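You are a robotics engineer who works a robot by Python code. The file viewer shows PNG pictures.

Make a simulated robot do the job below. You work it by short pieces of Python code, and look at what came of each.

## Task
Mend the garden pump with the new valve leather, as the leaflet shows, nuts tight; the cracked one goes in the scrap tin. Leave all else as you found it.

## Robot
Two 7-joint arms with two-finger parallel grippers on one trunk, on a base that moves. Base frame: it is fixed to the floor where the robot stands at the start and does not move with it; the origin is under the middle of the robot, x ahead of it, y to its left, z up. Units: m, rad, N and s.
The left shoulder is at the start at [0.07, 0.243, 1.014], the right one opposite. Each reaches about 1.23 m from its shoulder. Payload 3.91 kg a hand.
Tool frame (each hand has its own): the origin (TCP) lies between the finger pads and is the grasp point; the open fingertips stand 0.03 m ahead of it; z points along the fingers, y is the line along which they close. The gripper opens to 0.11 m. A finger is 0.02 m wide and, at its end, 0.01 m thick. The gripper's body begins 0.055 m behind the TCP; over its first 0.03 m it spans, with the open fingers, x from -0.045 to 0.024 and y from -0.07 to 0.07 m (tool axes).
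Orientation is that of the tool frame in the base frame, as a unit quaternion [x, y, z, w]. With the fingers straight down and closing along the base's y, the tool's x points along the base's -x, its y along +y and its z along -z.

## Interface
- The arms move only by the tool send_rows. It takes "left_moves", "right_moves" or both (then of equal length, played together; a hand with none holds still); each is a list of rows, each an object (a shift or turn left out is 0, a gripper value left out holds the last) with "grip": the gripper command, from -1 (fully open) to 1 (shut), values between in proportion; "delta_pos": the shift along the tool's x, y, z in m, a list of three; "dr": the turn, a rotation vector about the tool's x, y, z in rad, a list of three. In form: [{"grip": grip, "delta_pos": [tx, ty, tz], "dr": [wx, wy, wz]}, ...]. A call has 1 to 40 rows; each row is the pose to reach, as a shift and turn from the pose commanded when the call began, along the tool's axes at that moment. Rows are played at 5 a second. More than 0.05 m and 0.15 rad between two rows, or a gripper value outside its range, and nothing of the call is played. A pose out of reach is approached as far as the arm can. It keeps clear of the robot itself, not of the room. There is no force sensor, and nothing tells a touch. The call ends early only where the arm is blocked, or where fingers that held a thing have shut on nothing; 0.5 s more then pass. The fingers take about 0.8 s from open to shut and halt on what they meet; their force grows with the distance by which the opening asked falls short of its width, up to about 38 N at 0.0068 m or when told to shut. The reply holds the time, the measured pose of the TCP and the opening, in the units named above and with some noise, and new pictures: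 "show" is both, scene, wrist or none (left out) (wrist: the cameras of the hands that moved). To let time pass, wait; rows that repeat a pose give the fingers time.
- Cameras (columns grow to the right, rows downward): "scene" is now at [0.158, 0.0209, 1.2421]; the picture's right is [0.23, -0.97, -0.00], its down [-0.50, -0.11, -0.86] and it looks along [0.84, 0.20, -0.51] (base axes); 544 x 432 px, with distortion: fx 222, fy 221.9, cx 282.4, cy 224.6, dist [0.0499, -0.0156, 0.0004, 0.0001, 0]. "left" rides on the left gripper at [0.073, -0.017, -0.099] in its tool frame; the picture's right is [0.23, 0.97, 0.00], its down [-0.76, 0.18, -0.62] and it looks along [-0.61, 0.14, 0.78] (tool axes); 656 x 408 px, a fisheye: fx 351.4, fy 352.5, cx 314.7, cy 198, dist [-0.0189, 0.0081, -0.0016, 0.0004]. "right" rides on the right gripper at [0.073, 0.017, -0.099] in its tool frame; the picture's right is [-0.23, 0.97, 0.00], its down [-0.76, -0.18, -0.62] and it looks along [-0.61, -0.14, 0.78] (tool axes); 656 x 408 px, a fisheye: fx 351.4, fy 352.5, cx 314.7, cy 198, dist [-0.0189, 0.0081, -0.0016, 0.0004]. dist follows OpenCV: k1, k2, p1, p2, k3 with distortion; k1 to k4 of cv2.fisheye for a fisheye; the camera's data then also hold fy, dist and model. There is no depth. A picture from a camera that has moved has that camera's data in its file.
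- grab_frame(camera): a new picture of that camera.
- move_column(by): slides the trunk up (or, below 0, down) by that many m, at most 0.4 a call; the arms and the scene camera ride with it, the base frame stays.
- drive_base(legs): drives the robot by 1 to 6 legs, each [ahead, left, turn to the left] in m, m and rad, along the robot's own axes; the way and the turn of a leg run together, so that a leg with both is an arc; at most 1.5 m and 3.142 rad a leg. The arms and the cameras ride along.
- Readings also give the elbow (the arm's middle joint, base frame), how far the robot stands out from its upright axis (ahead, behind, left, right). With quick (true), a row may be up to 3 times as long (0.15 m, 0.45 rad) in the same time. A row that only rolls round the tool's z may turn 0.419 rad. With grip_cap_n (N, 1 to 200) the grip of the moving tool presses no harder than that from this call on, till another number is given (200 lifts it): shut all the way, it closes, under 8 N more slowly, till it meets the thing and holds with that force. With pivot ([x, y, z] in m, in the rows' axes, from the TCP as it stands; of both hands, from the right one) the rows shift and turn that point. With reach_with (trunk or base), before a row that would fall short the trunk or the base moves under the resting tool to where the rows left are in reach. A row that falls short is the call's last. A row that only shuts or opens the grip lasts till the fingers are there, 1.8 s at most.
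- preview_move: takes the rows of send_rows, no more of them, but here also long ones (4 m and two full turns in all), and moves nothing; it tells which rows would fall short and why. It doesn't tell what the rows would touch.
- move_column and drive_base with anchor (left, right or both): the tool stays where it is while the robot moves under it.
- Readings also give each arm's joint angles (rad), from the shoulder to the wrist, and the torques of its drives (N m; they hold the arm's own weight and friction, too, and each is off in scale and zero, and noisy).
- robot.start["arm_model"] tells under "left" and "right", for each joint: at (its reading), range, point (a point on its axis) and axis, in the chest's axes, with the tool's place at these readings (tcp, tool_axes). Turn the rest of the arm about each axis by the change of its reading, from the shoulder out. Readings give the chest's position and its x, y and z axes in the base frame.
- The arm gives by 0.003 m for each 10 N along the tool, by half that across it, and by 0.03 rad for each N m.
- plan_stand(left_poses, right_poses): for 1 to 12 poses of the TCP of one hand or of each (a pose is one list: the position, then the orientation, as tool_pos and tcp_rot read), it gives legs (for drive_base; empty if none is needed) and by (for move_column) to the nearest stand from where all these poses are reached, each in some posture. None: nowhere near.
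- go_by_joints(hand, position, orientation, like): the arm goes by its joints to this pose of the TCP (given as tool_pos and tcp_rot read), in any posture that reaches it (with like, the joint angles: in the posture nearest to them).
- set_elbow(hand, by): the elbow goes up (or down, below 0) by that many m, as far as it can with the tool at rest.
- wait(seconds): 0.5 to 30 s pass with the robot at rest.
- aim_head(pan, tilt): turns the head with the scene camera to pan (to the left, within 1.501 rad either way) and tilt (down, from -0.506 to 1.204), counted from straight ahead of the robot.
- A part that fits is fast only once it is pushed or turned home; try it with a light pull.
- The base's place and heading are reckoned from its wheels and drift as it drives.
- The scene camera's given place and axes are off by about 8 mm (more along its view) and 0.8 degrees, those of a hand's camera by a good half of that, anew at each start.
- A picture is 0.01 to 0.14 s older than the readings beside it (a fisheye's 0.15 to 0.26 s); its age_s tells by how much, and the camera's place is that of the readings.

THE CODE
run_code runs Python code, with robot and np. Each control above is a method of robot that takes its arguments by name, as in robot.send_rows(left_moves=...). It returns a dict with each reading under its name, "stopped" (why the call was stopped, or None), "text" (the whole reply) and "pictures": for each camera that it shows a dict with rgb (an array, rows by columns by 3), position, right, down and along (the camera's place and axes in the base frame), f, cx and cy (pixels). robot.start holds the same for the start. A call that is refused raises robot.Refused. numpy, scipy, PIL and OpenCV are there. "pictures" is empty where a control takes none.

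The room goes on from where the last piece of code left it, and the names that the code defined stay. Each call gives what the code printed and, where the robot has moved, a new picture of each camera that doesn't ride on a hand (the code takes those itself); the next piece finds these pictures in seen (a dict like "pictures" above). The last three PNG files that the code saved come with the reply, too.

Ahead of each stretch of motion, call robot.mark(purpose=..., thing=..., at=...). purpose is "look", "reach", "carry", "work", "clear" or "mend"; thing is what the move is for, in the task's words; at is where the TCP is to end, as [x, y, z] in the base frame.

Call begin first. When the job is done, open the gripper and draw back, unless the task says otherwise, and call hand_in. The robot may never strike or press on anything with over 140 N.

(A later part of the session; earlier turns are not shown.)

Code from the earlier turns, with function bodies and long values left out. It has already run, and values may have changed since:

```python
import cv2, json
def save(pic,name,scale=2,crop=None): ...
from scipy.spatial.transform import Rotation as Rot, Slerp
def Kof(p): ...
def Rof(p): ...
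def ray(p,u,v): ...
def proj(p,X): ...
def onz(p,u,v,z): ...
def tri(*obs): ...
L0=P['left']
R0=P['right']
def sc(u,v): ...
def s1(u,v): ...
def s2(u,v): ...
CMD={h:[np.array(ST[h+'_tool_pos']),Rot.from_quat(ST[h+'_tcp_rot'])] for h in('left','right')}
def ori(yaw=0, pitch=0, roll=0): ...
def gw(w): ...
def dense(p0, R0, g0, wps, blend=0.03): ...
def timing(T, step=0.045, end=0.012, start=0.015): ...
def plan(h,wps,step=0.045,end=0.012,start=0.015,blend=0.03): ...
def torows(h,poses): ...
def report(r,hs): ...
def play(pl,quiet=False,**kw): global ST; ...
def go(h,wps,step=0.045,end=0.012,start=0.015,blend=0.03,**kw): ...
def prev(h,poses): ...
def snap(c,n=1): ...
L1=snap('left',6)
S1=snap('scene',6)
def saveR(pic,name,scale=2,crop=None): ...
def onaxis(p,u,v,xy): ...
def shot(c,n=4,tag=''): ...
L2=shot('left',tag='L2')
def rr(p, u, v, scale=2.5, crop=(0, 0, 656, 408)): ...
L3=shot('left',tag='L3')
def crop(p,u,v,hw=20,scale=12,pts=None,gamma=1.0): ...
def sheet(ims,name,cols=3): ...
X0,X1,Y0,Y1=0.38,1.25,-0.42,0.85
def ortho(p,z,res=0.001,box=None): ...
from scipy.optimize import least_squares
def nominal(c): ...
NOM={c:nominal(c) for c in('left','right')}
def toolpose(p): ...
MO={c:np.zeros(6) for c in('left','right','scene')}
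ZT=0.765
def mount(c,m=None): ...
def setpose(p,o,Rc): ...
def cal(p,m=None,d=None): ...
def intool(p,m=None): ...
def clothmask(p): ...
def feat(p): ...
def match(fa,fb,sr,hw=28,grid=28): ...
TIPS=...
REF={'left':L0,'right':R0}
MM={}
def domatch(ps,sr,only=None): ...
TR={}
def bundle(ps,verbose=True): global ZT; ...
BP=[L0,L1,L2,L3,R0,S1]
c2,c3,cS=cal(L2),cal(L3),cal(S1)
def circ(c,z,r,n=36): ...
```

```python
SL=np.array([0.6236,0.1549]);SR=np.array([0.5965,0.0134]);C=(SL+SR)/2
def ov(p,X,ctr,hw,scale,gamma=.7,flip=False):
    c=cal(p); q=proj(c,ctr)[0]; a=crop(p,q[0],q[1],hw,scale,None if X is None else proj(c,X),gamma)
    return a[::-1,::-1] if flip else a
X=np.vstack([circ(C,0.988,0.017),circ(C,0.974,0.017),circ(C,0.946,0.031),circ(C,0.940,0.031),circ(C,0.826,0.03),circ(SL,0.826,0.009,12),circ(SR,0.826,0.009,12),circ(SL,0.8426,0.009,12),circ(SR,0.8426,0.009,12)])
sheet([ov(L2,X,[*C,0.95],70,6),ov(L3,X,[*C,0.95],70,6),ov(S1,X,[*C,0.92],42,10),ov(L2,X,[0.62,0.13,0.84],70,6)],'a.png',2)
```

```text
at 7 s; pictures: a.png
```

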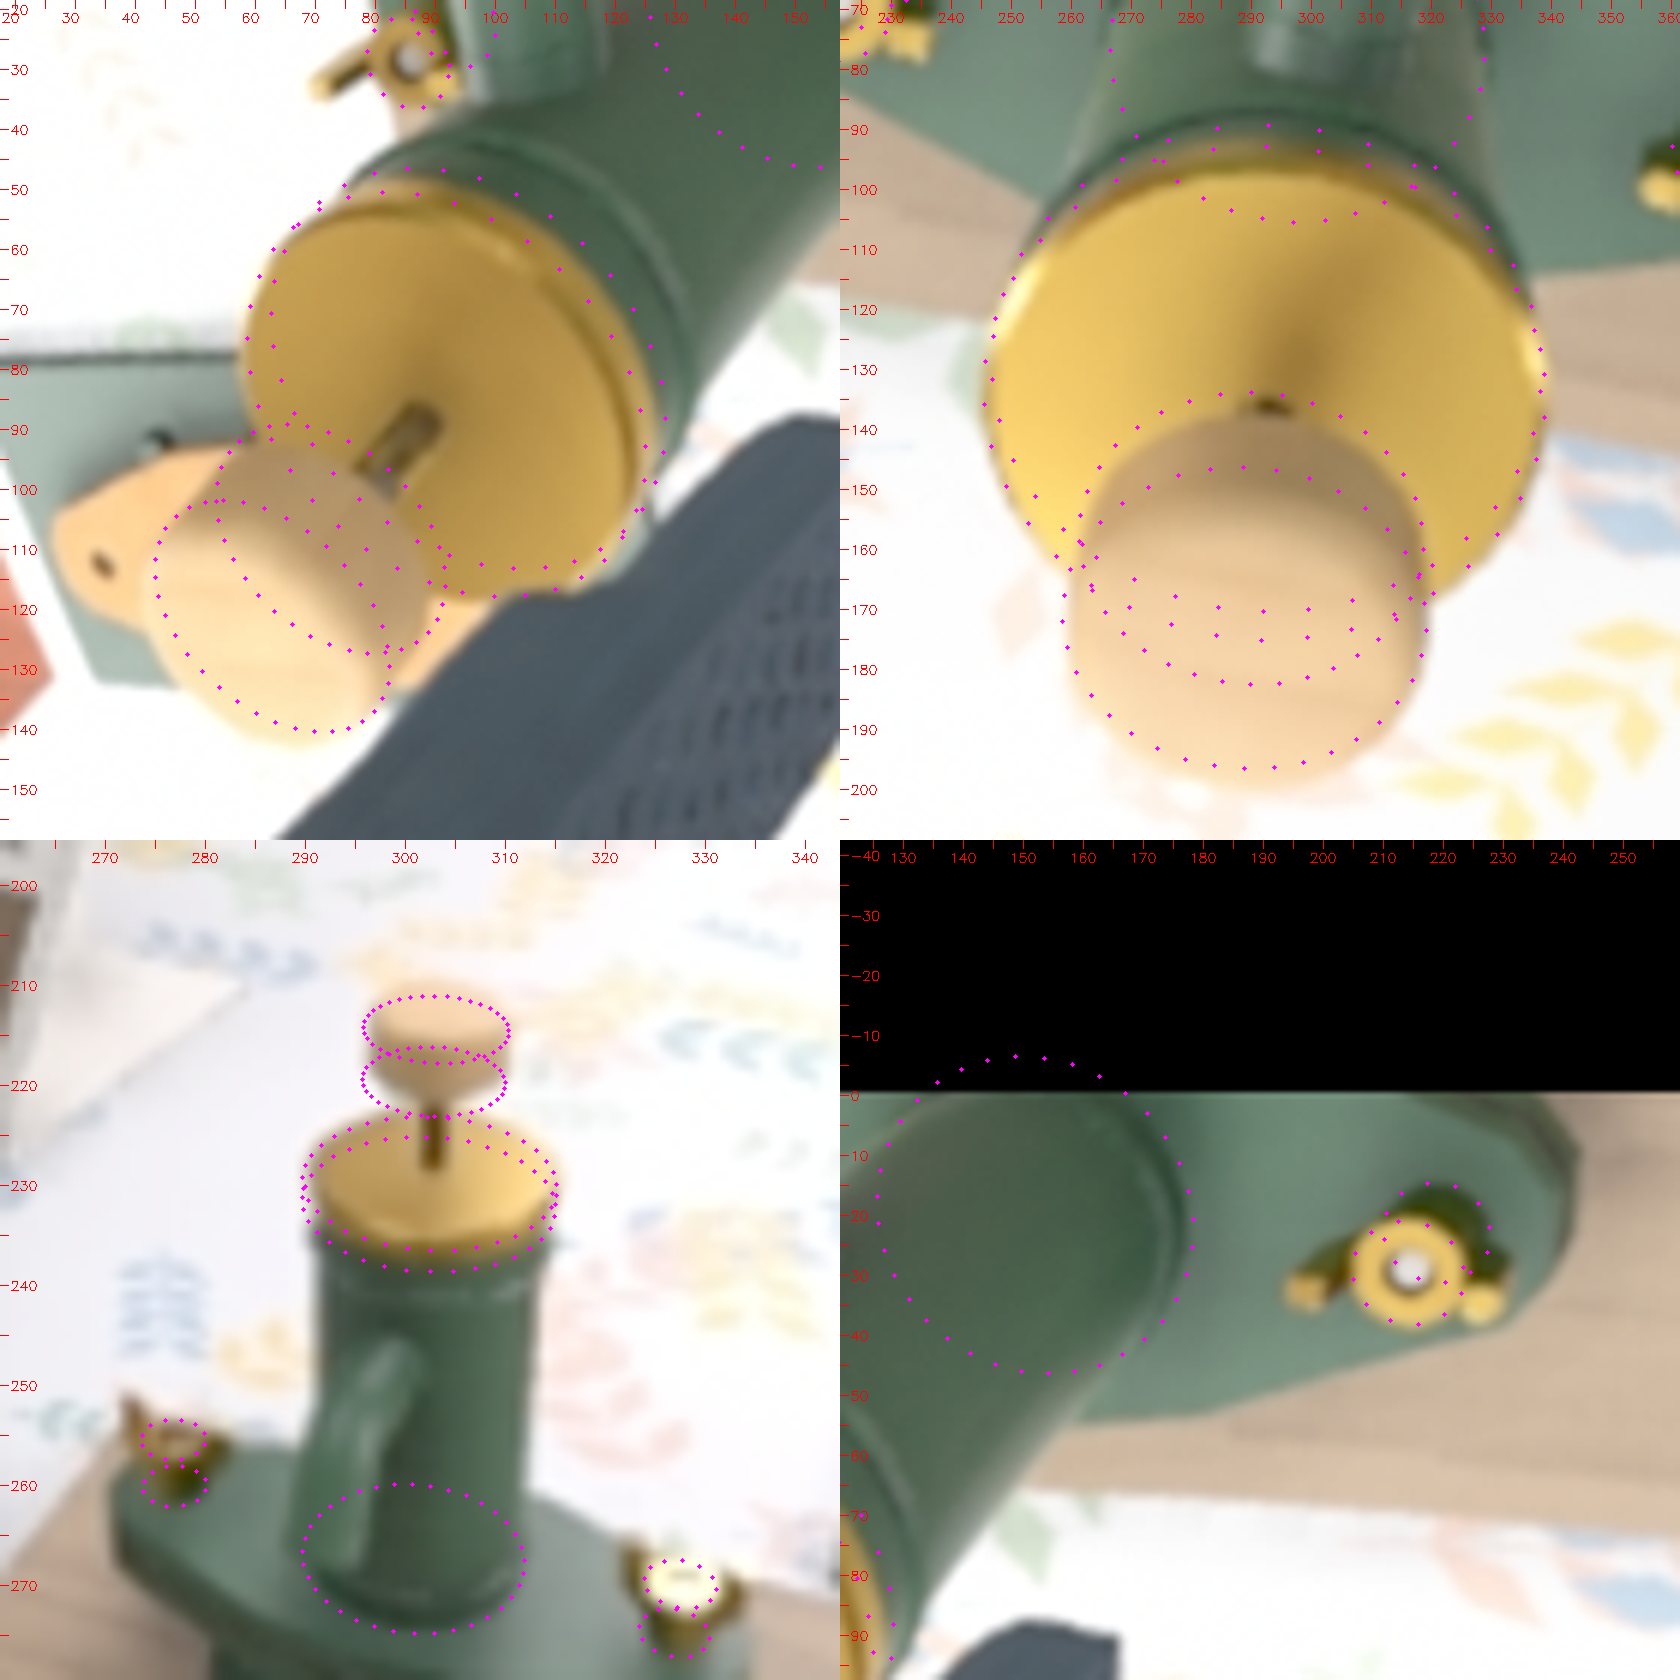

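```python
def grip(h,g,**kw): return play({h:[(CMD[h][0],CMD[h][1],g)]},**kw)
robot.mark(purpose='reach',thing='pump plunger',at=[0.610,0.0843,1.0])
r=go('left',[([0.610,0.0843,1.03],None,gw(0.06)),([0.610,0.0843,1.0],None,gw(0.055))])
L4=shot('left',tag='L4')
r=grip('left',1,grip_cap_n=30)
robot.mark(purpose='work',thing='pump plunger',at=[0.610,0.0843,1.12])
r=go('left',[([0.610,0.0843,1.015],)],step=0.008,start=0.005)
L5=shot('left',tag='L5');S5=shot('scene',tag='S5')
saveR(L4,'a.png',2);saveR(L5,'b.png',2);save(S5,'c.png',8,(240,180,360,330))
```

```text
left pos [0.6102 0.0828 0.9992] err mm [ 0.2 -1.5 -0.8] rot err deg [-0.01 -0.11  0.1 ] w 0.0549 
   q [1.749, 0.705, -1.398, 2.105, 1.827, -1.742, 1.243] tau [40.31, -2.71, 14.55, -3.11, 0.42, -0.61, -0.34]
left pos [0.6106 0.0833 0.9997] err mm [ 0.6 -1.  -0.3] rot err deg [0.13 0.1  0.09] w 0.0332 
   q [1.751, 0.705, -1.398, 2.101, 1.831, -1.745, 1.241] tau [41.37, -3.9, 16.31, -4.99, 0.29, -0.8, -0.67]
left pos [0.6094 0.0833 1.0157] err mm [-0.6 -1.   0.7] rot err deg [ 0.11 -0.01  0.1 ] w 0.0332 
   q [1.772, 0.703, -1.391, 2.093, 1.854, -1.758, 1.239] tau [42.37, -4.45, 15.49, -5.07, 0.21, -0.74, -0.44]
at 11 s; pictures: scene, a.png, b.png, c.png
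```

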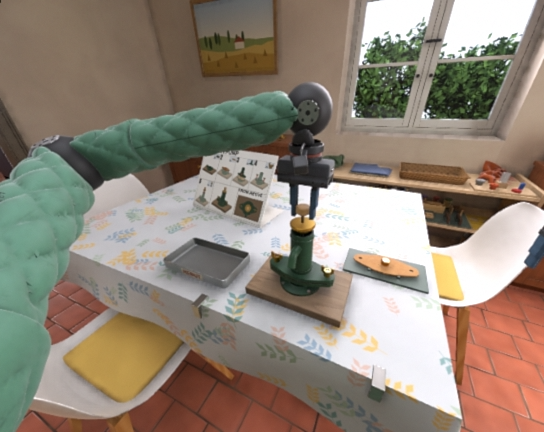

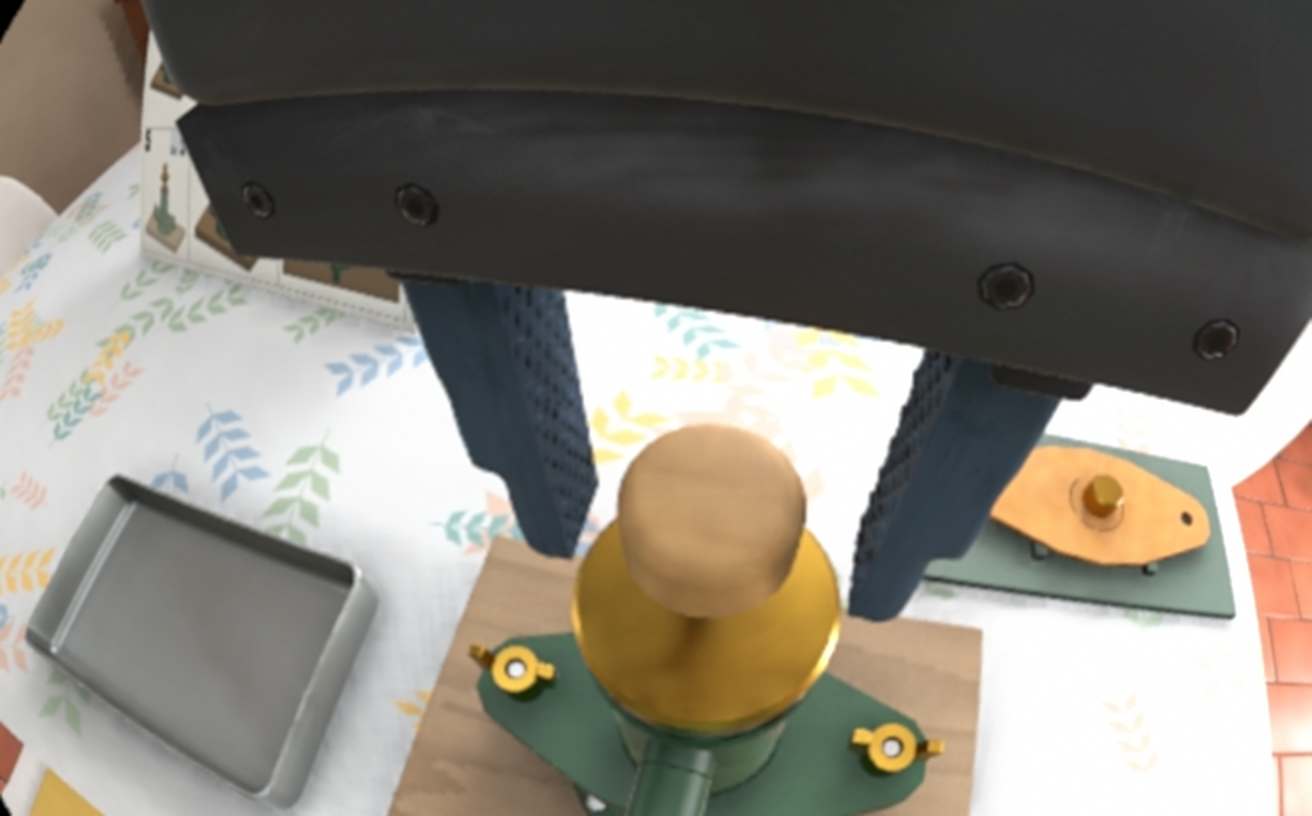

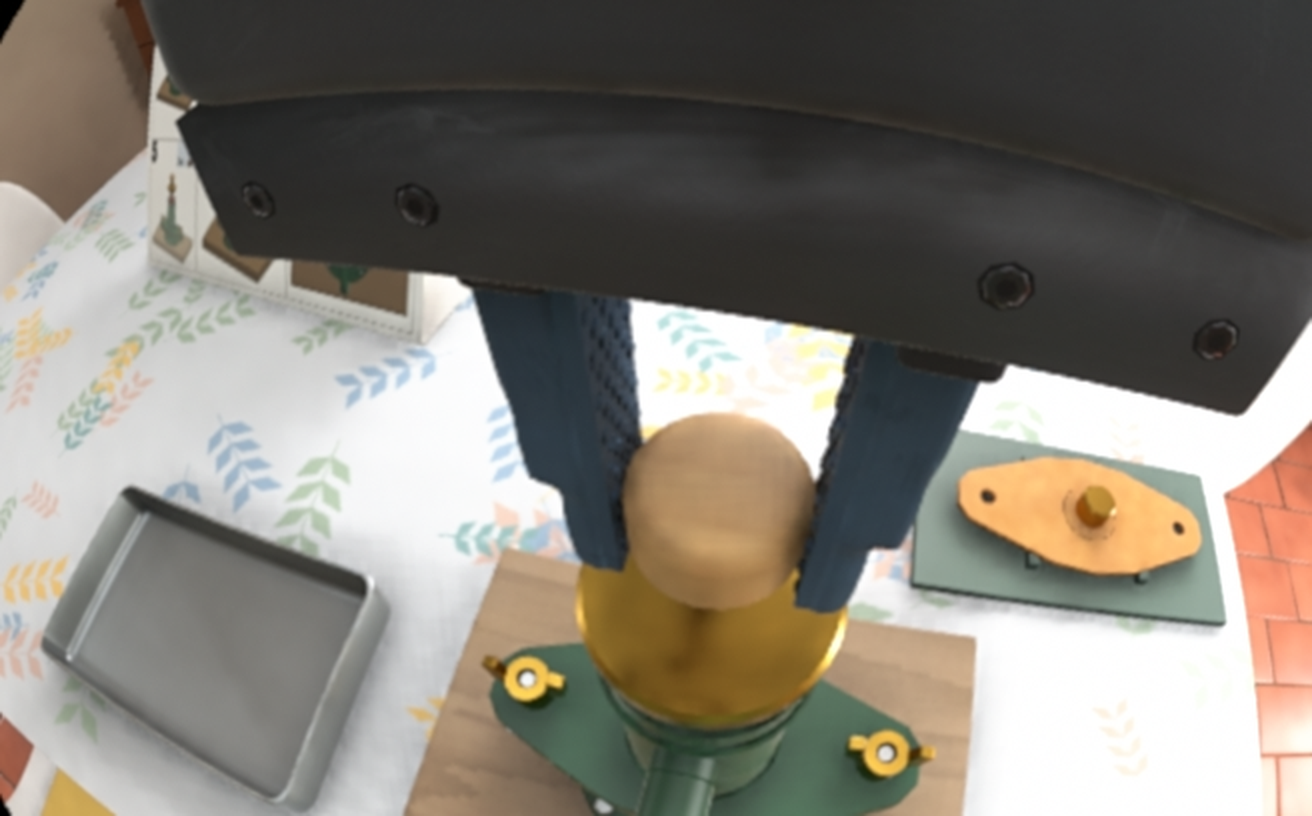

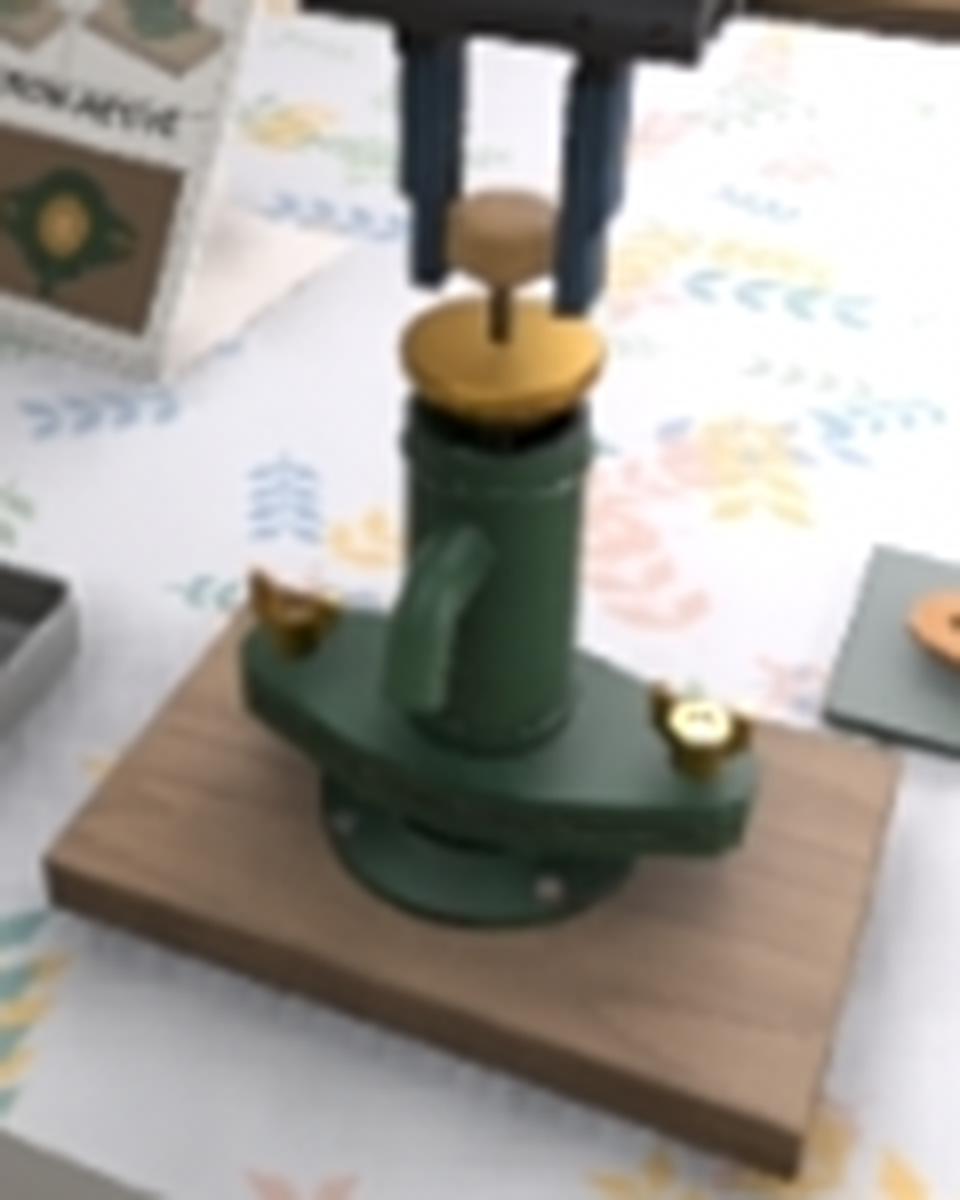

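```python
r=go('left',[([0.610,0.0843,1.125],)],step=0.025)
L6=shot('left',tag='L6');S6=shot('scene',8,tag='S6')
saveR(L6,'b.png',2);save(S6,'c.png',10,(260,140,350,290))
```

```text
left pos [0.6101 0.0833 1.127 ] err mm [ 0.1 -1.   2. ] rot err deg [ 0.11 -0.01  0.09] w 0.0332 
   q [1.972, 0.679, -1.421, 1.984, 2.023, -1.796, 1.192] tau [42.94, -5.57, 15.45, -8.39, 0.54, -0.46, -0.4]
at 13 s; pictures: scene, b.png, c.png
```

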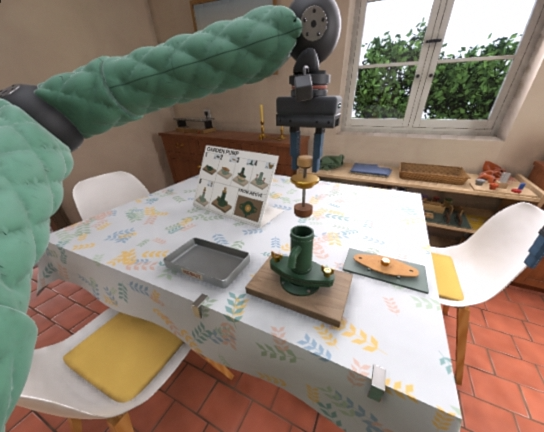

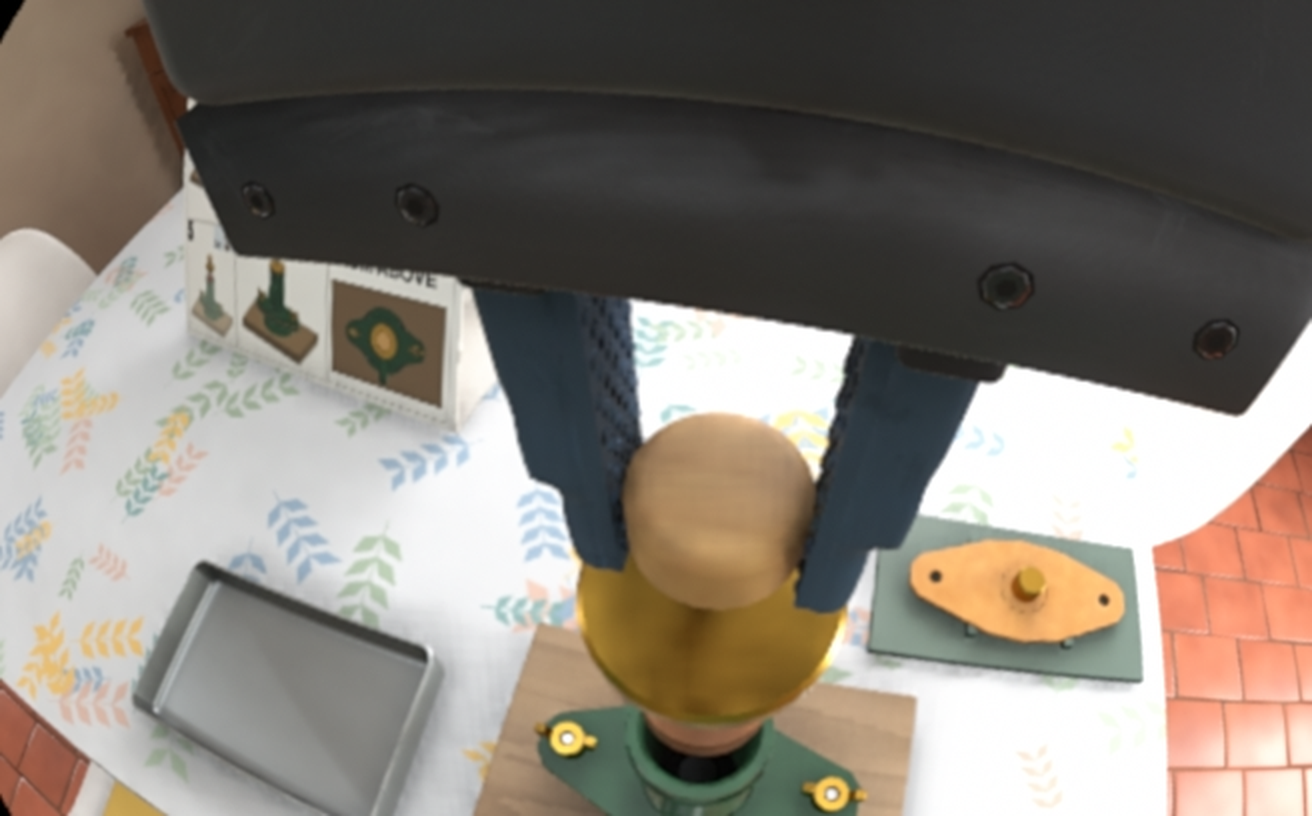

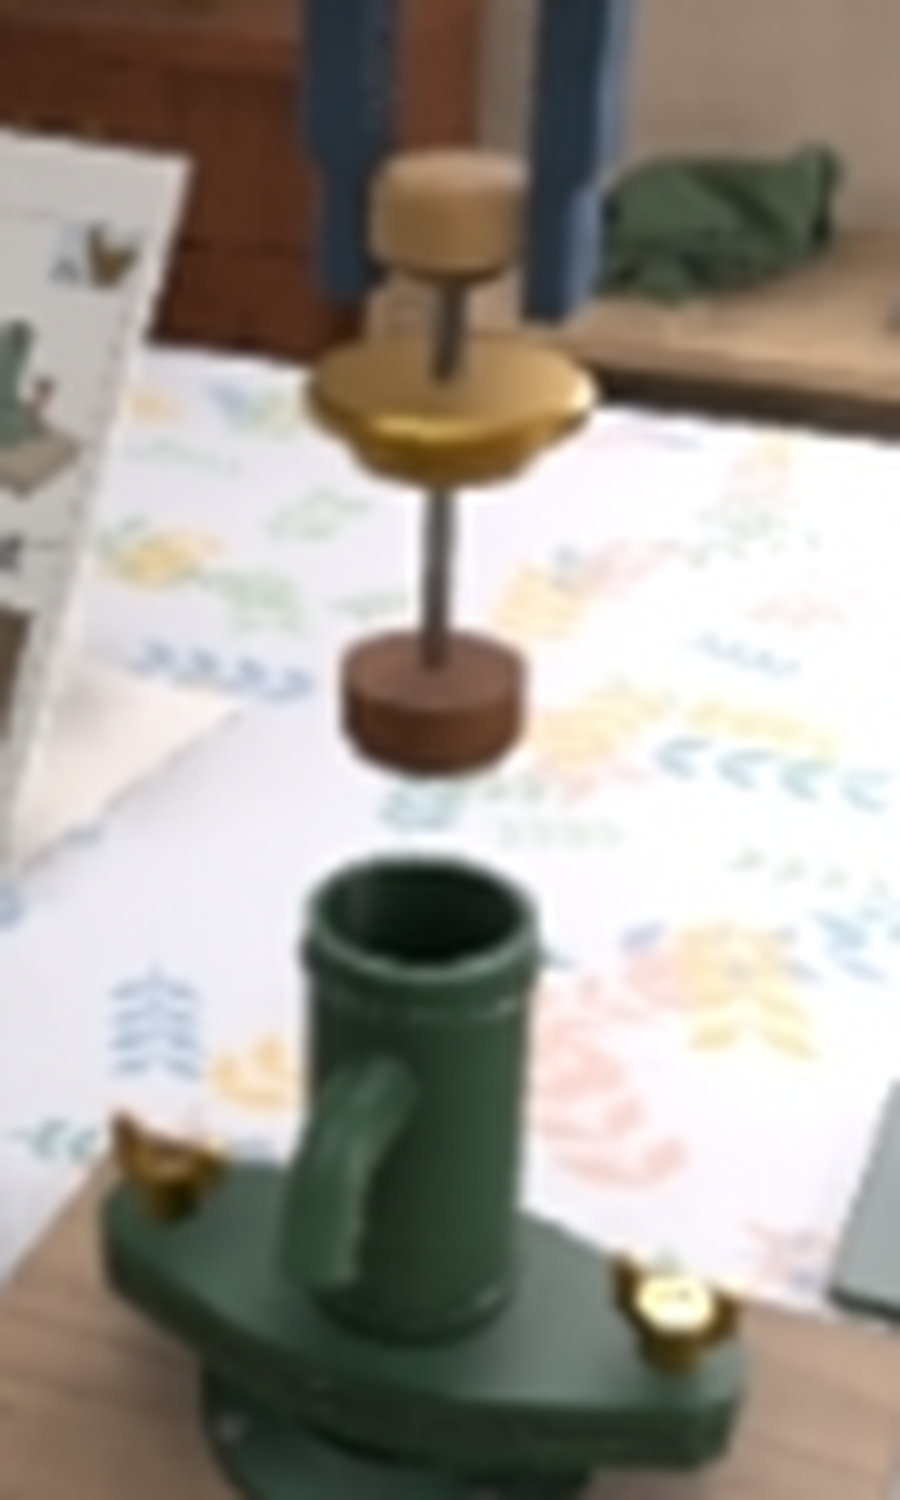

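```python
def blob(p,X,r=5,dark=False,it=4):
    q=proj(cal(p),X)[0] if len(X)==3 else np.array(X,float)
    g=p['rgb'].astype(float); g=(255-g.max(2)) if dark else g.min(2)
    yy,xx=np.mgrid[:g.shape[0],:g.shape[1]]
    for k in range(it):
        m=(xx-q[0])**2+(yy-q[1])**2<=r*r; lo,hi=np.percentile(g[m],10),g[m].max()
        w=np.clip((g-lo)/(hi-lo)-0.35,0,0.3)*m; q=np.array([(w*xx).sum(),(w*yy).sum()])/w.sum()
    return tuple(q)
for p in (L4,L5,L6):
    TR['studL'][p['tag']]=blob(p,[*SL,0.841],6);TR['studR'][p['tag']]=blob(p,[*SR,0.841],6);TR['newholeR'][p['tag']]=blob(p,[0.7337,-0.2273,0.771],6,True)
TR['newholeL']={'L5':blob(L5,rr(L5,988,496,2)[1:],6,True),'L6':blob(L6,rr(L6,936,576,2)[1:],6,True),'R0':blob(R0,(650,124),5,True)}
BP+=[L4,L5,L6];domatch(BP,6,['L4','L5','L6']);bundle(BP)
X=np.vstack([circ(C,0.988,0.021),circ(C,1.003,0.021),circ(C,0.942,0.027),circ(C,0.942,0.0225),circ(C,1.117,0.0165)])
sheet([ov(S6,X,[*C,0.97],30,14),ov(S6,X,[*C,1.08],30,14)],'a.png',2)
```

```text
ZT 0.7506244961713099 0.0007432892752716401 n 410 med 0.03174491914839695 tips [-0.1 -0.2  0.1 -0.1 -0.  -0.5  0.  -0.   0.3  0.2 -0.2  0.4 -0.1 -0.1 -0.2 -0.1  0.1 -0.3 -0.  -0.1  0.2  0.6]
left [-6.6  7.5  4.2 -9.4  0.3 -1.6] +- [0.3 0.2 0.3 1.  1.8 1.1]
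right [-2.   2.6  3.1 -1.8 -4.2  3.1] +- [0.4 0.5 0.4 3.1 3.3 2. ]
scene [  2.1  12.   -1.7   3.4 -10.1   2.1] +- [2.7 2.3 1.8 3.  3.3 1.9]
L0 [ 0.6 -0.5 -0.4 -1.2 -0.4  0.5]
L1 [-0.8 -0.1  0.4 -0.2  0.4 -0.2]
L2 [ 0.   0.2 -0.4  0.6 -0.2 -0. ]
L3 [-0.5  0.1 -0.2  1.1 -0.  -0.9]
R0 [-0.3 -0.2 -0.3 -0.4 -0.1  0.5]
S1 [-0.  -0.  -0.   0.1 -0.   0.1]
L4 [ 0.4 -0.1  2.1  1.2 -1.6  0.1]
L5 [ 0.3  0.5 -0.  -0.2  0.5  0.6]
L6 [ 0.4  0.1 -1.2 -0.8  0.8  0. ]
studL [0.6235 0.1548 0.8398] [0.1 0.1 0.3 0.1 0.1]
studR [0.5962 0.013  0.8401] [0.1 0.1 0.4 0.1 0.3]
hubL [0.6233 0.1549 0.842 ] [0.1 0.1]
hubR [0.5962 0.0132 0.8419] [0.1 0.2 0.2]
newholeR [ 0.7336 -0.2278  0.7703] [0.2 0.1 0.2 0.3 0.5 0.1 0.4]
newholeL [ 0.7609 -0.0865  0.7701] [0.2 0.1 0.2]
at 13 s; pictures: a.png
```

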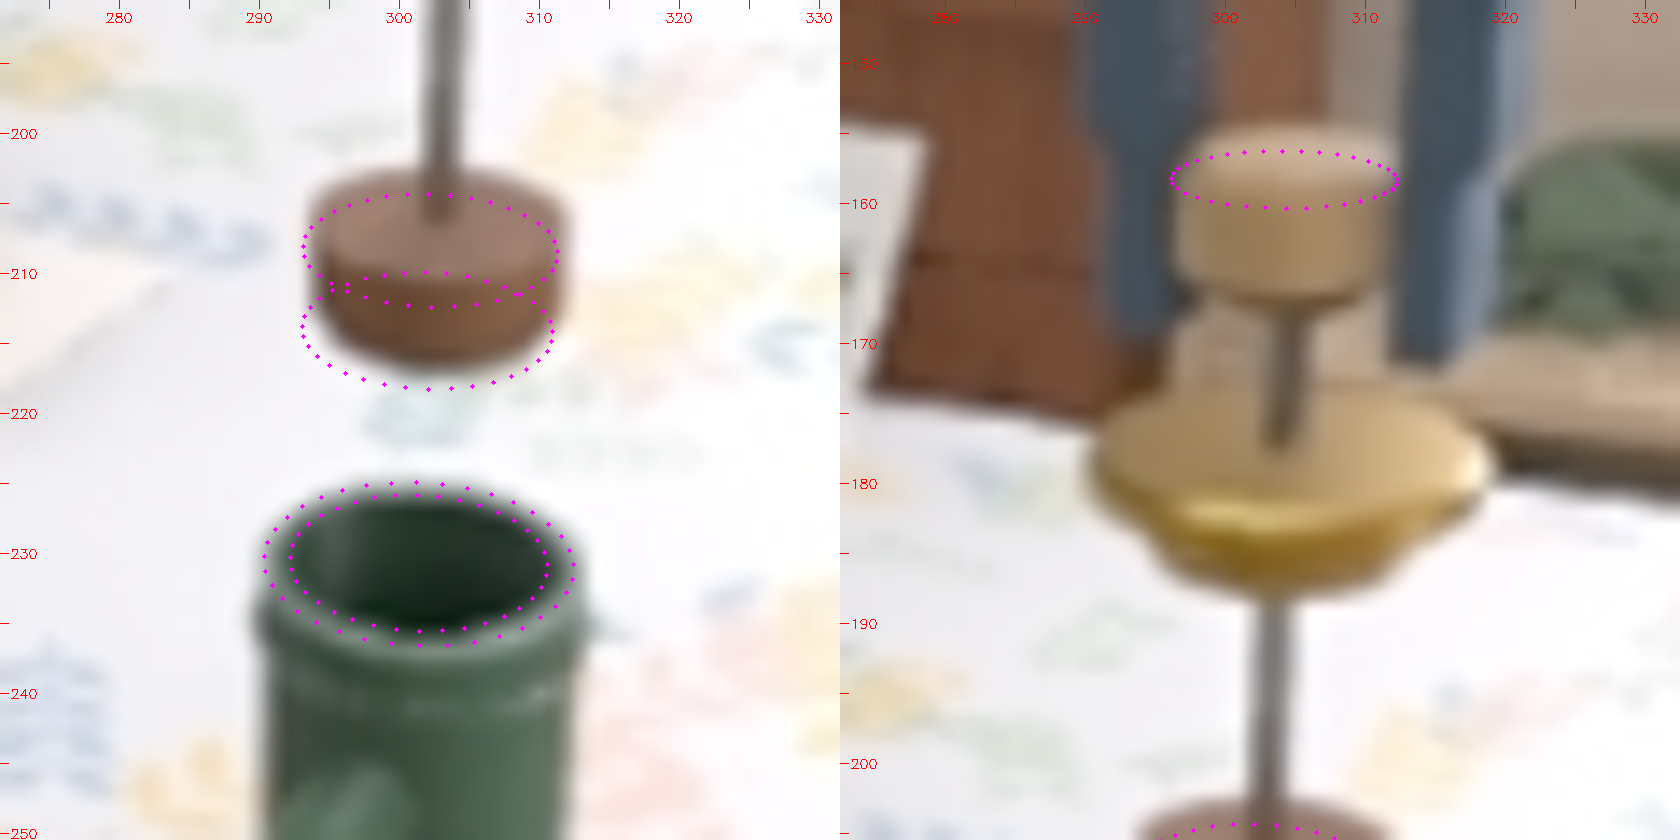

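```python
PL=np.array([0.845,0.035,0.8850])
robot.mark(purpose='carry',thing='pump plunger',at=PL.tolist())
r=go('left',[([0.70,0.065,1.115],),([0.845,0.035,0.96],),(PL,)],end=0.004,blend=0.06)
L7=shot('left',tag='L7');S7=shot('scene',8,tag='S7')
X=np.vstack([circ(PL,ZT,0.021),circ(PL,ZT+0.128,0.0165)])
sheet([ov(S7,X,[*PL[:2],0.81],36,14)],'a.png',1);saveR(L7,'b.png',2)
```

```text
left pos [0.8457 0.0361 0.888 ] err mm [0.7 1.1 3. ] rot err deg [ 0.11 -0.01  0.1 ] w 0.0332 
   q [1.689, 0.478, -1.606, 1.55, 1.667, -1.587, 0.881] tau [52.46, -2.57, 15.56, -1.82, 0.46, -0.51, -0.35]
at 17 s; pictures: scene, a.png, b.png
```

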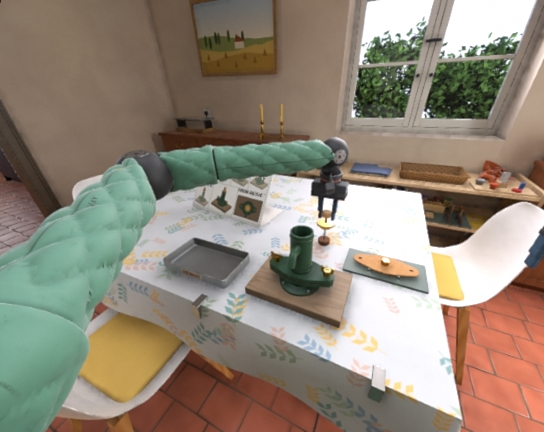

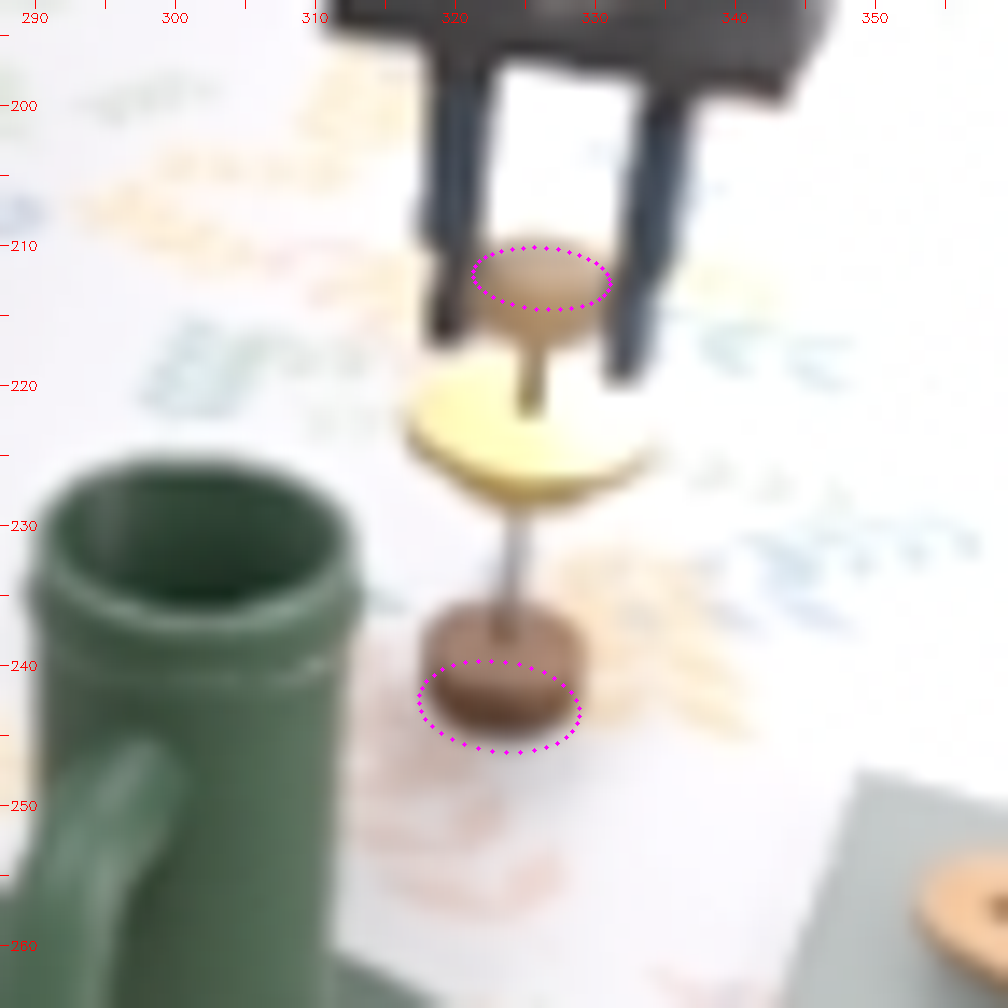

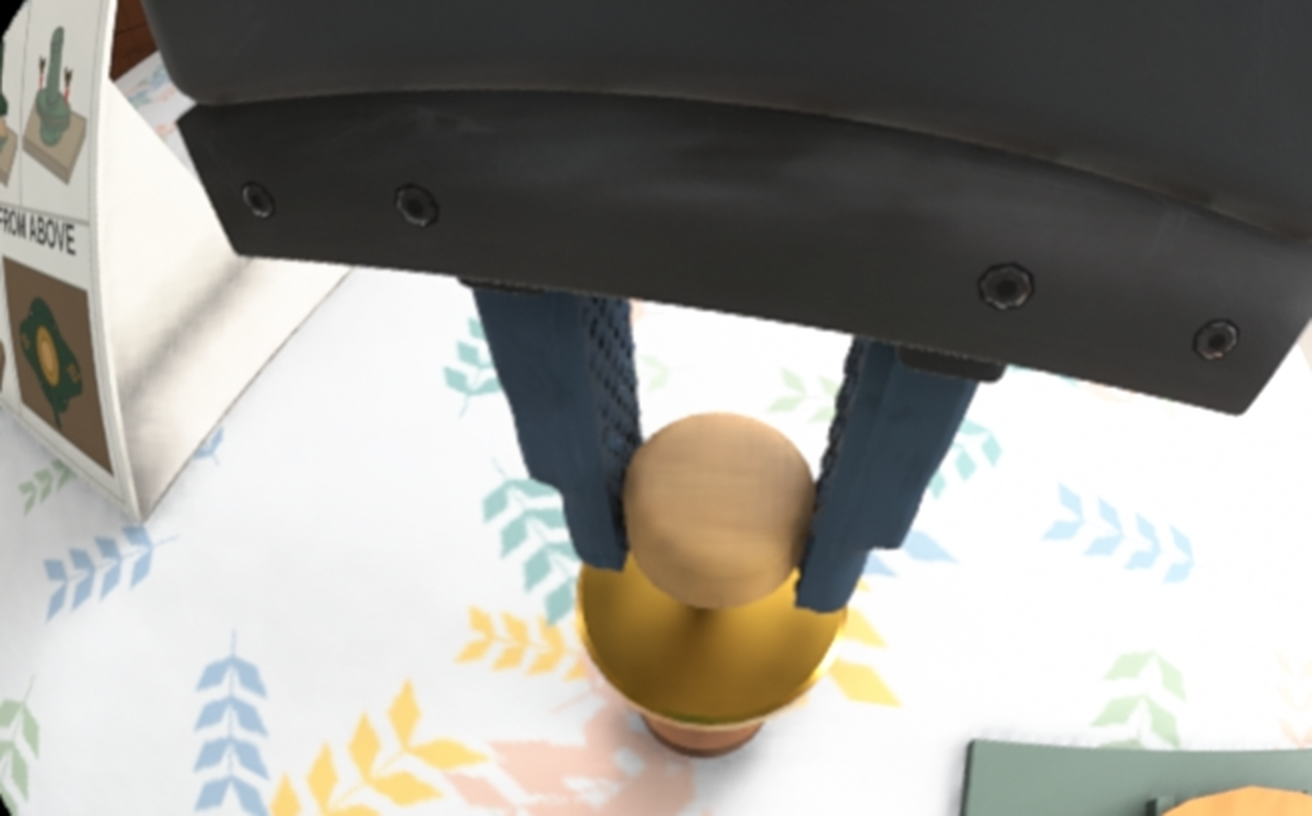

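```python
FC={}
def locate(p,refs=None,sr=6,quiet=False,pts=()):
    refs=refs or [q for q in BP if q['cam']!='scene' and q is not p]
    f=feat(p);XS=[];DS=[]
    for q in refs:
        if q['tag'] not in FC: FC[q['tag']]=feat(q)
        m=match(f,FC[q['tag']],sr,hw=20,grid=16)
        if len(m):
            c=cal(q);d=m[:,3:]@Rof(c).T;XS.append(c['position']+d*((ZT-c['position'][2])/d[:,2])[:,None]);DS.append(m[:,:3])
    for X,uv in pts:
        for k in range(6): XS.append(np.array([X]));DS.append(np.array([ray(p,*uv)[1]@Rof(p)]))
    if not XS: print('no matches'); return cal(p)['tool']
    XS=np.vstack(XS);DS=np.vstack(DS)
    def e(d):
        c=cal(p,None,d);v=(XS-c['position'])@Rof(c);v/=np.linalg.norm(v,axis=1)[:,None];return (np.cross(v,DS)*p['f']).ravel()
    s=least_squares(lambda d:np.r_[e(d)/.4,d/([.002]*3+[.004]*3)],np.zeros(6),x_scale=1e-3,loss='soft_l1');p['d']=s.x
    t,Rt=cal(p)['tool']
    if not quiet: print(p['tag'],'n',len(XS),'med px %.2f'%np.median(abs(e(s.x))),'tool',t,'vs cmd mm',np.round((t-p['cmd'][0])*1e3,1),'deg',np.round(np.degrees((Rt*p['cmd'][1].inv()).as_rotvec()),2),'| meas-cmd',np.round((p['meas'][0]-p['cmd'][0])*1e3,1),'cam-cmd',np.round((2*p['tp'][0]-p['meas'][0]-p['cmd'][0])*1e3,1))
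    return t,Rt
for p in (L2,L3,L4,L5,L6,L7): locate(p)
print(np.abs(L7['rgb'].astype(int)-L6['rgb'])[110:195,260:335].mean())
```

```text
L2 n 518 med px 0.04 tool [0.5882 0.2499 1.0604] vs cmd mm [-1.8 -0.1  0.4] deg [ 0.   -0.19 -0.06] | meas-cmd [-1.6  0.6  2.4] cam-cmd [-1.8 -1.  -0.3]
L3 n 371 med px 0.03 tool [0.5648 0.089  1.0547] vs cmd mm [-0.2 -1.  -0.3] deg [ 0.13 -0.01  0.16] | meas-cmd [ 0.3 -0.6  0.7] cam-cmd [ 0.8 -1.6 -0.9]
L4 n 304 med px 0.03 tool [0.6107 0.0827 1.0012] vs cmd mm [ 0.7 -1.6  1.2] deg [-0.04 -0.02  0.13] | meas-cmd [ 0.2 -1.5 -0.8] cam-cmd [ 0.1 -1.7 -2.9]
L5 n 296 med px 0.03 tool [0.6102 0.0838 1.015 ] vs cmd mm [ 0.2 -0.5  0. ] deg [0.11 0.02 0.16] | meas-cmd [-0.6 -1.   0.7] cam-cmd [ 0.1 -1.3 -0.7]
L6 n 323 med px 0.02 tool [0.6103 0.0827 1.1242] vs cmd mm [ 0.3 -1.6 -0.8] deg [0.09 0.05 0.12] | meas-cmd [ 0.1 -1.   2. ] cam-cmd [-0.7 -2.2 -0.2]
L7 n 67 med px 0.09 tool [0.8472 0.034  0.888 ] vs cmd mm [ 2.2 -1.   3. ] deg [0.12 0.   0.17] | meas-cmd [0.7 1.1 3. ] cam-cmd [ 0.  -0.5  1.7]
12.21767320261438
at 17 s; pictures: none, as the robot has not moved
```

```python
r=go('left',[(PL+[0,0,-0.003],)],end=0.002)
L8=shot('left',tag='L8');locate(L8)
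sheet([crop(p,298,90,70,5) for p in (L6,L7,L8)],'a.png',3)
```

```text
left pos [0.8454 0.0361 0.888 ] err mm [0.4 1.1 6. ] rot err deg [ 0.1  -0.12  0.1 ] w 0.0332 
   q [1.688, 0.476, -1.606, 1.548, 1.665, -1.587, 0.881] tau [45.71, -2.37, 13.32, -0.24, 0.49, -0.28, -0.35]
L8 n 57 med px 0.09 tool [0.8466 0.0341 0.8876] vs cmd mm [ 1.6 -0.9  5.6] deg [ 0.21 -0.13  0.21] | meas-cmd [0.4 1.1 6. ] cam-cmd [-0.3 -0.6  4.7]
at 17 s; pictures: scene
```

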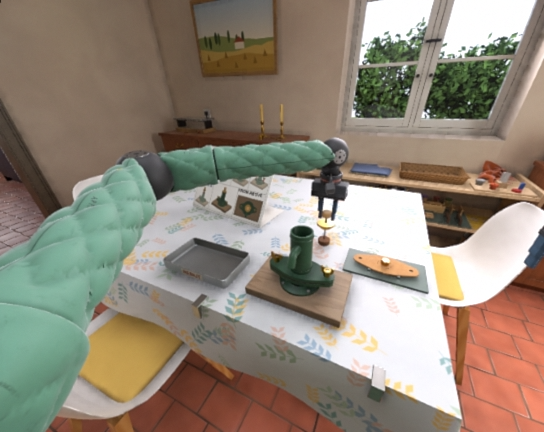

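```python
PL[2]=0.887
robot.mark(purpose='clear',thing='pump plunger',at=[0.845,0.035,0.95])
R_=CMD['left'][1]
r=play({'left':[(PL,R_,1),(PL,R_,gw(0.036)),(PL,R_,gw(0.046))]})
L9=shot('left',tag='L9');locate(L9)
sheet([crop(p,298,90,70,5) for p in (L7,L9)],'a.png',2)
YP=np.degrees(np.arctan2(-(SL-SR)[0],(SL-SR)[1]));print(YP)
TILT={'left':24,'right':-12}
def nutpose(h,xy,z,th):
    R=ori(YP-90+th,TILT[h]); return np.array([xy[0],xy[1],z])-R.apply([0,0,0.0225]),R
for h,s in(('left',SL),('right',SR)):
    P_=[(*nutpose(h,s,0.89,0),-1)]+[(*nutpose(h,s,0.84,t),-1) for t in(0,-45,0,45)]
    print(P_[0][0],P_[0][1].as_matrix());prev(h,P_)
```

```text
left pos [0.8444 0.0344 0.889 ] err mm [-0.6 -0.6  2. ] rot err deg [ 0.23 -0.02  0.1 ] w 0.0462 
   q [1.689, 0.476, -1.604, 1.552, 1.665, -1.59, 0.885] tau [52.98, -0.83, 18.9, -1.58, 0.34, -0.82, -0.41]
L9 n 54 med px 0.10 tool [0.8458 0.0339 0.8879] vs cmd mm [ 0.8 -1.1  0.9] deg [ 0.26 -0.07  0.19] | meas-cmd [-0.6 -0.6  2. ] cam-cmd [ 0.7 -0.2 -0.2]
-10.841967550509992
[0.6253 0.1639 0.9106] [[ 0.1718  0.9821 -0.0765]
 [ 0.8972 -0.1881 -0.3995]
 [-0.4067  0.     -0.9135]]
every row is in reach
[0.5956 0.0088 0.912 ] [[ 0.184   0.9821  0.0391]
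 [ 0.9607 -0.1881  0.2042]
 [ 0.2079  0.     -0.9781]]
every row is in reach
at 18 s; pictures: scene, a.png
```

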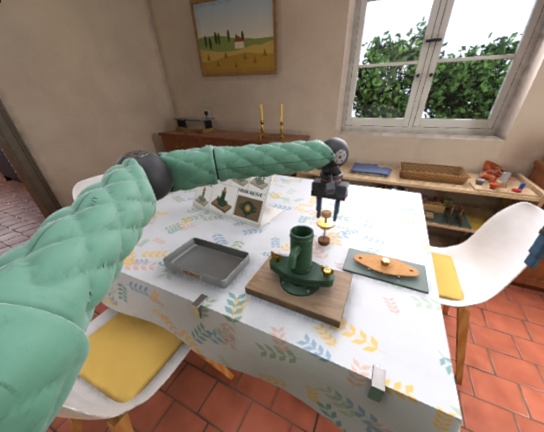

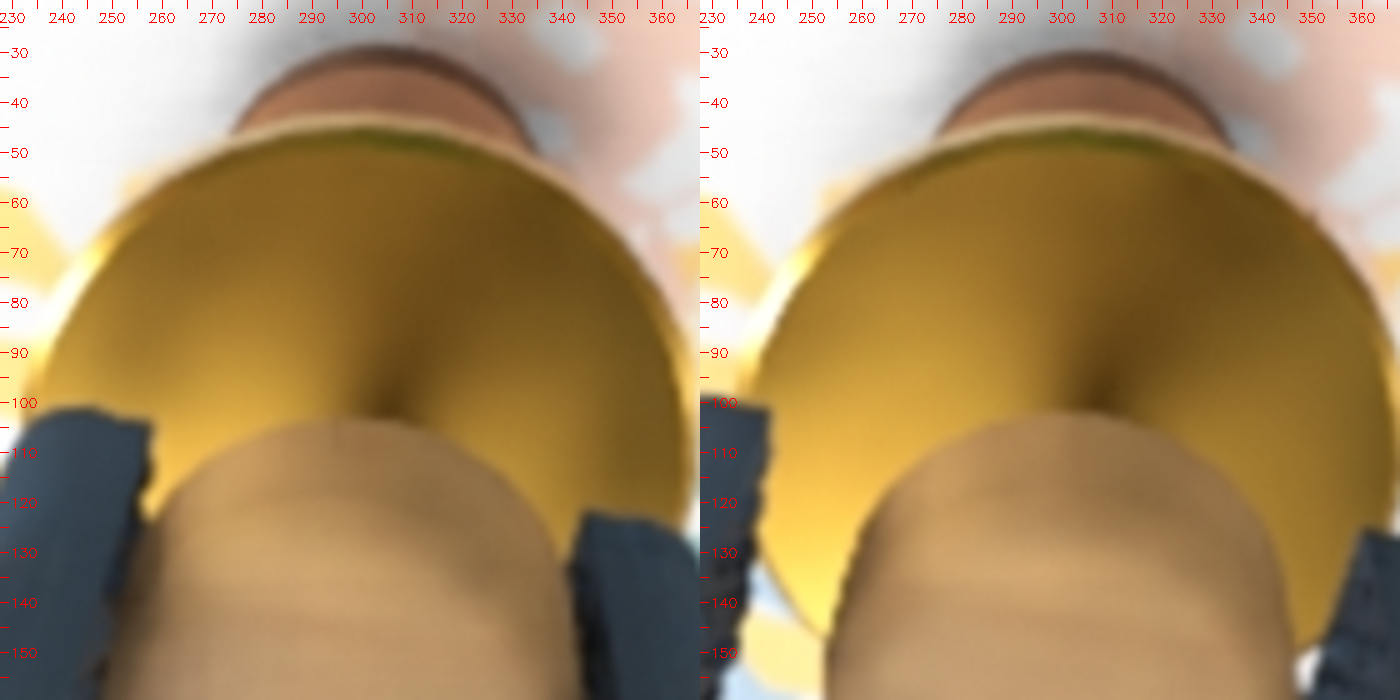

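```python
U=(SL-SR)/np.linalg.norm(SL-SR);V=np.array([U[1],-U[0]])  # U: to the left stud, V: away from the robot
def cyl(c,r,z0,z1): return np.vstack([circ(c,z,r,48) for z in np.arange(z1,z0,-0.004)])
OBS={'barrel':cyl(C,0.029,0.83,0.942),'spout':np.vstack([cyl(C-V*d,0.012,0.86,0.925) for d in(0.04,0.055,0.07)]),'plunger':np.vstack([cyl(PL,0.017,0.8,0.881),cyl(PL,0.031,0.82,0.84)])}
def clear(h,poses,w=None,obs=None):
    s=-1 if h=='left' else 1; best={}
    for k,(p,R,g) in enumerate(poses):
        ww=w or max((1-g)*0.055,0.018)
        B={'f1':([-.01,ww/2,-.055],[.01,ww/2+.02,0.01]),'f2':([-.01,-ww/2-.02,-.055],[.01,-ww/2,.01]),'t1':([-.01,ww/2,0],[.01,ww/2+.011,0.03]),'t2':([-.01,-ww/2-.011,0],[.01,-ww/2,.03]),'body':([-.045,-.07,-.085],[.024,.07,-.055]),'up':([-.05,-.075,-.25],[.035,.075,-.085]),'cam':([.05,s*.017-.025,-.14],[.1,s*.017+.025,-.085])}
        for on in (obs or OBS):
            X=R.inv().apply(OBS[on]-p)
            for bn,(lo,hi) in B.items():
                d=np.linalg.norm(np.maximum(0,np.maximum(np.array(lo)-X,X-hi)),axis=1).min()
                if on not in best or d<best[on][0]: best[on]=(round(float(d),4),bn,k)
    print(best)
for h,s in(('left',SL),('right',SR)): clear(h,[(*nutpose(h,s,0.84,t),gw(0.046)) for t in range(-45,46,15)])
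p1,R1=nutpose('left',SL,0.875,0)
pl=plan('left',[(PL+[0,0,0.055],),([0.76,0.19,0.96],ori(-60,10)),(p1+[0.01,0.02,0.02],ori(YP-86,23)),(p1,R1,gw(0.04))])
clear('left',pl);prev('left',pl)
```

```text
{'barrel': (0.0124, 'body', 0), 'spout': (0.0057, 'body', 6), 'plunger': (0.1435, 'up', 0)}
{'barrel': (0.0136, 'cam', 6), 'spout': (0.0059, 'body', 0), 'plunger': (0.1447, 'up', 6)}
{'barrel': (0.0341, 't2', 15), 'spout': (0.0486, 't2', 15), 'plunger': (0.006, 't1', 0)}
every row is in reach
at 18 s; pictures: scene
```

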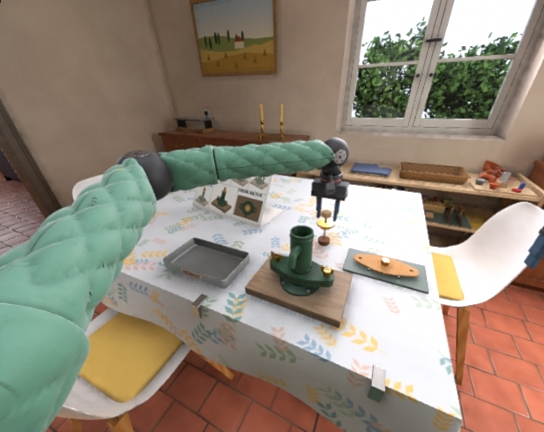

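```python
robot.mark(purpose='reach',thing='left wing nut',at=nutpose('left',SL,0.84,0)[0].tolist())
r=play({'left':pl})
L10=shot('left',tag='L10');locate(L10)
saveR(L10,'b.png',2)
X=np.vstack([circ(SL,0.842,0.009,12),circ(SL,0.826,0.008,12),[[*SL,0.84]]])
sheet([ov(L10,X,[*SL,0.84],50,10,flip=True)],'a.png',1)
```

```text
left pos [0.6271 0.1649 0.8975] err mm [1.8 1.  1.9] rot err deg [-0.19 -0.02  0.15] w 0.0405 
   q [1.531, 0.997, -1.395, 2.14, 1.866, -1.354, -0.625] tau [35.63, -0.32, 15.13, -0.32, 0.78, -0.25, -0.59]
L10 n 118 med px 0.09 tool [0.6279 0.166  0.8954] vs cmd mm [ 2.6  2.1 -0.2] deg [-0.08 -0.05  0.11] | meas-cmd [1.8 1.  1.9] cam-cmd [ 2.2 -0.8 -0.8]
at 23 s; pictures: scene, b.png, a.png
```

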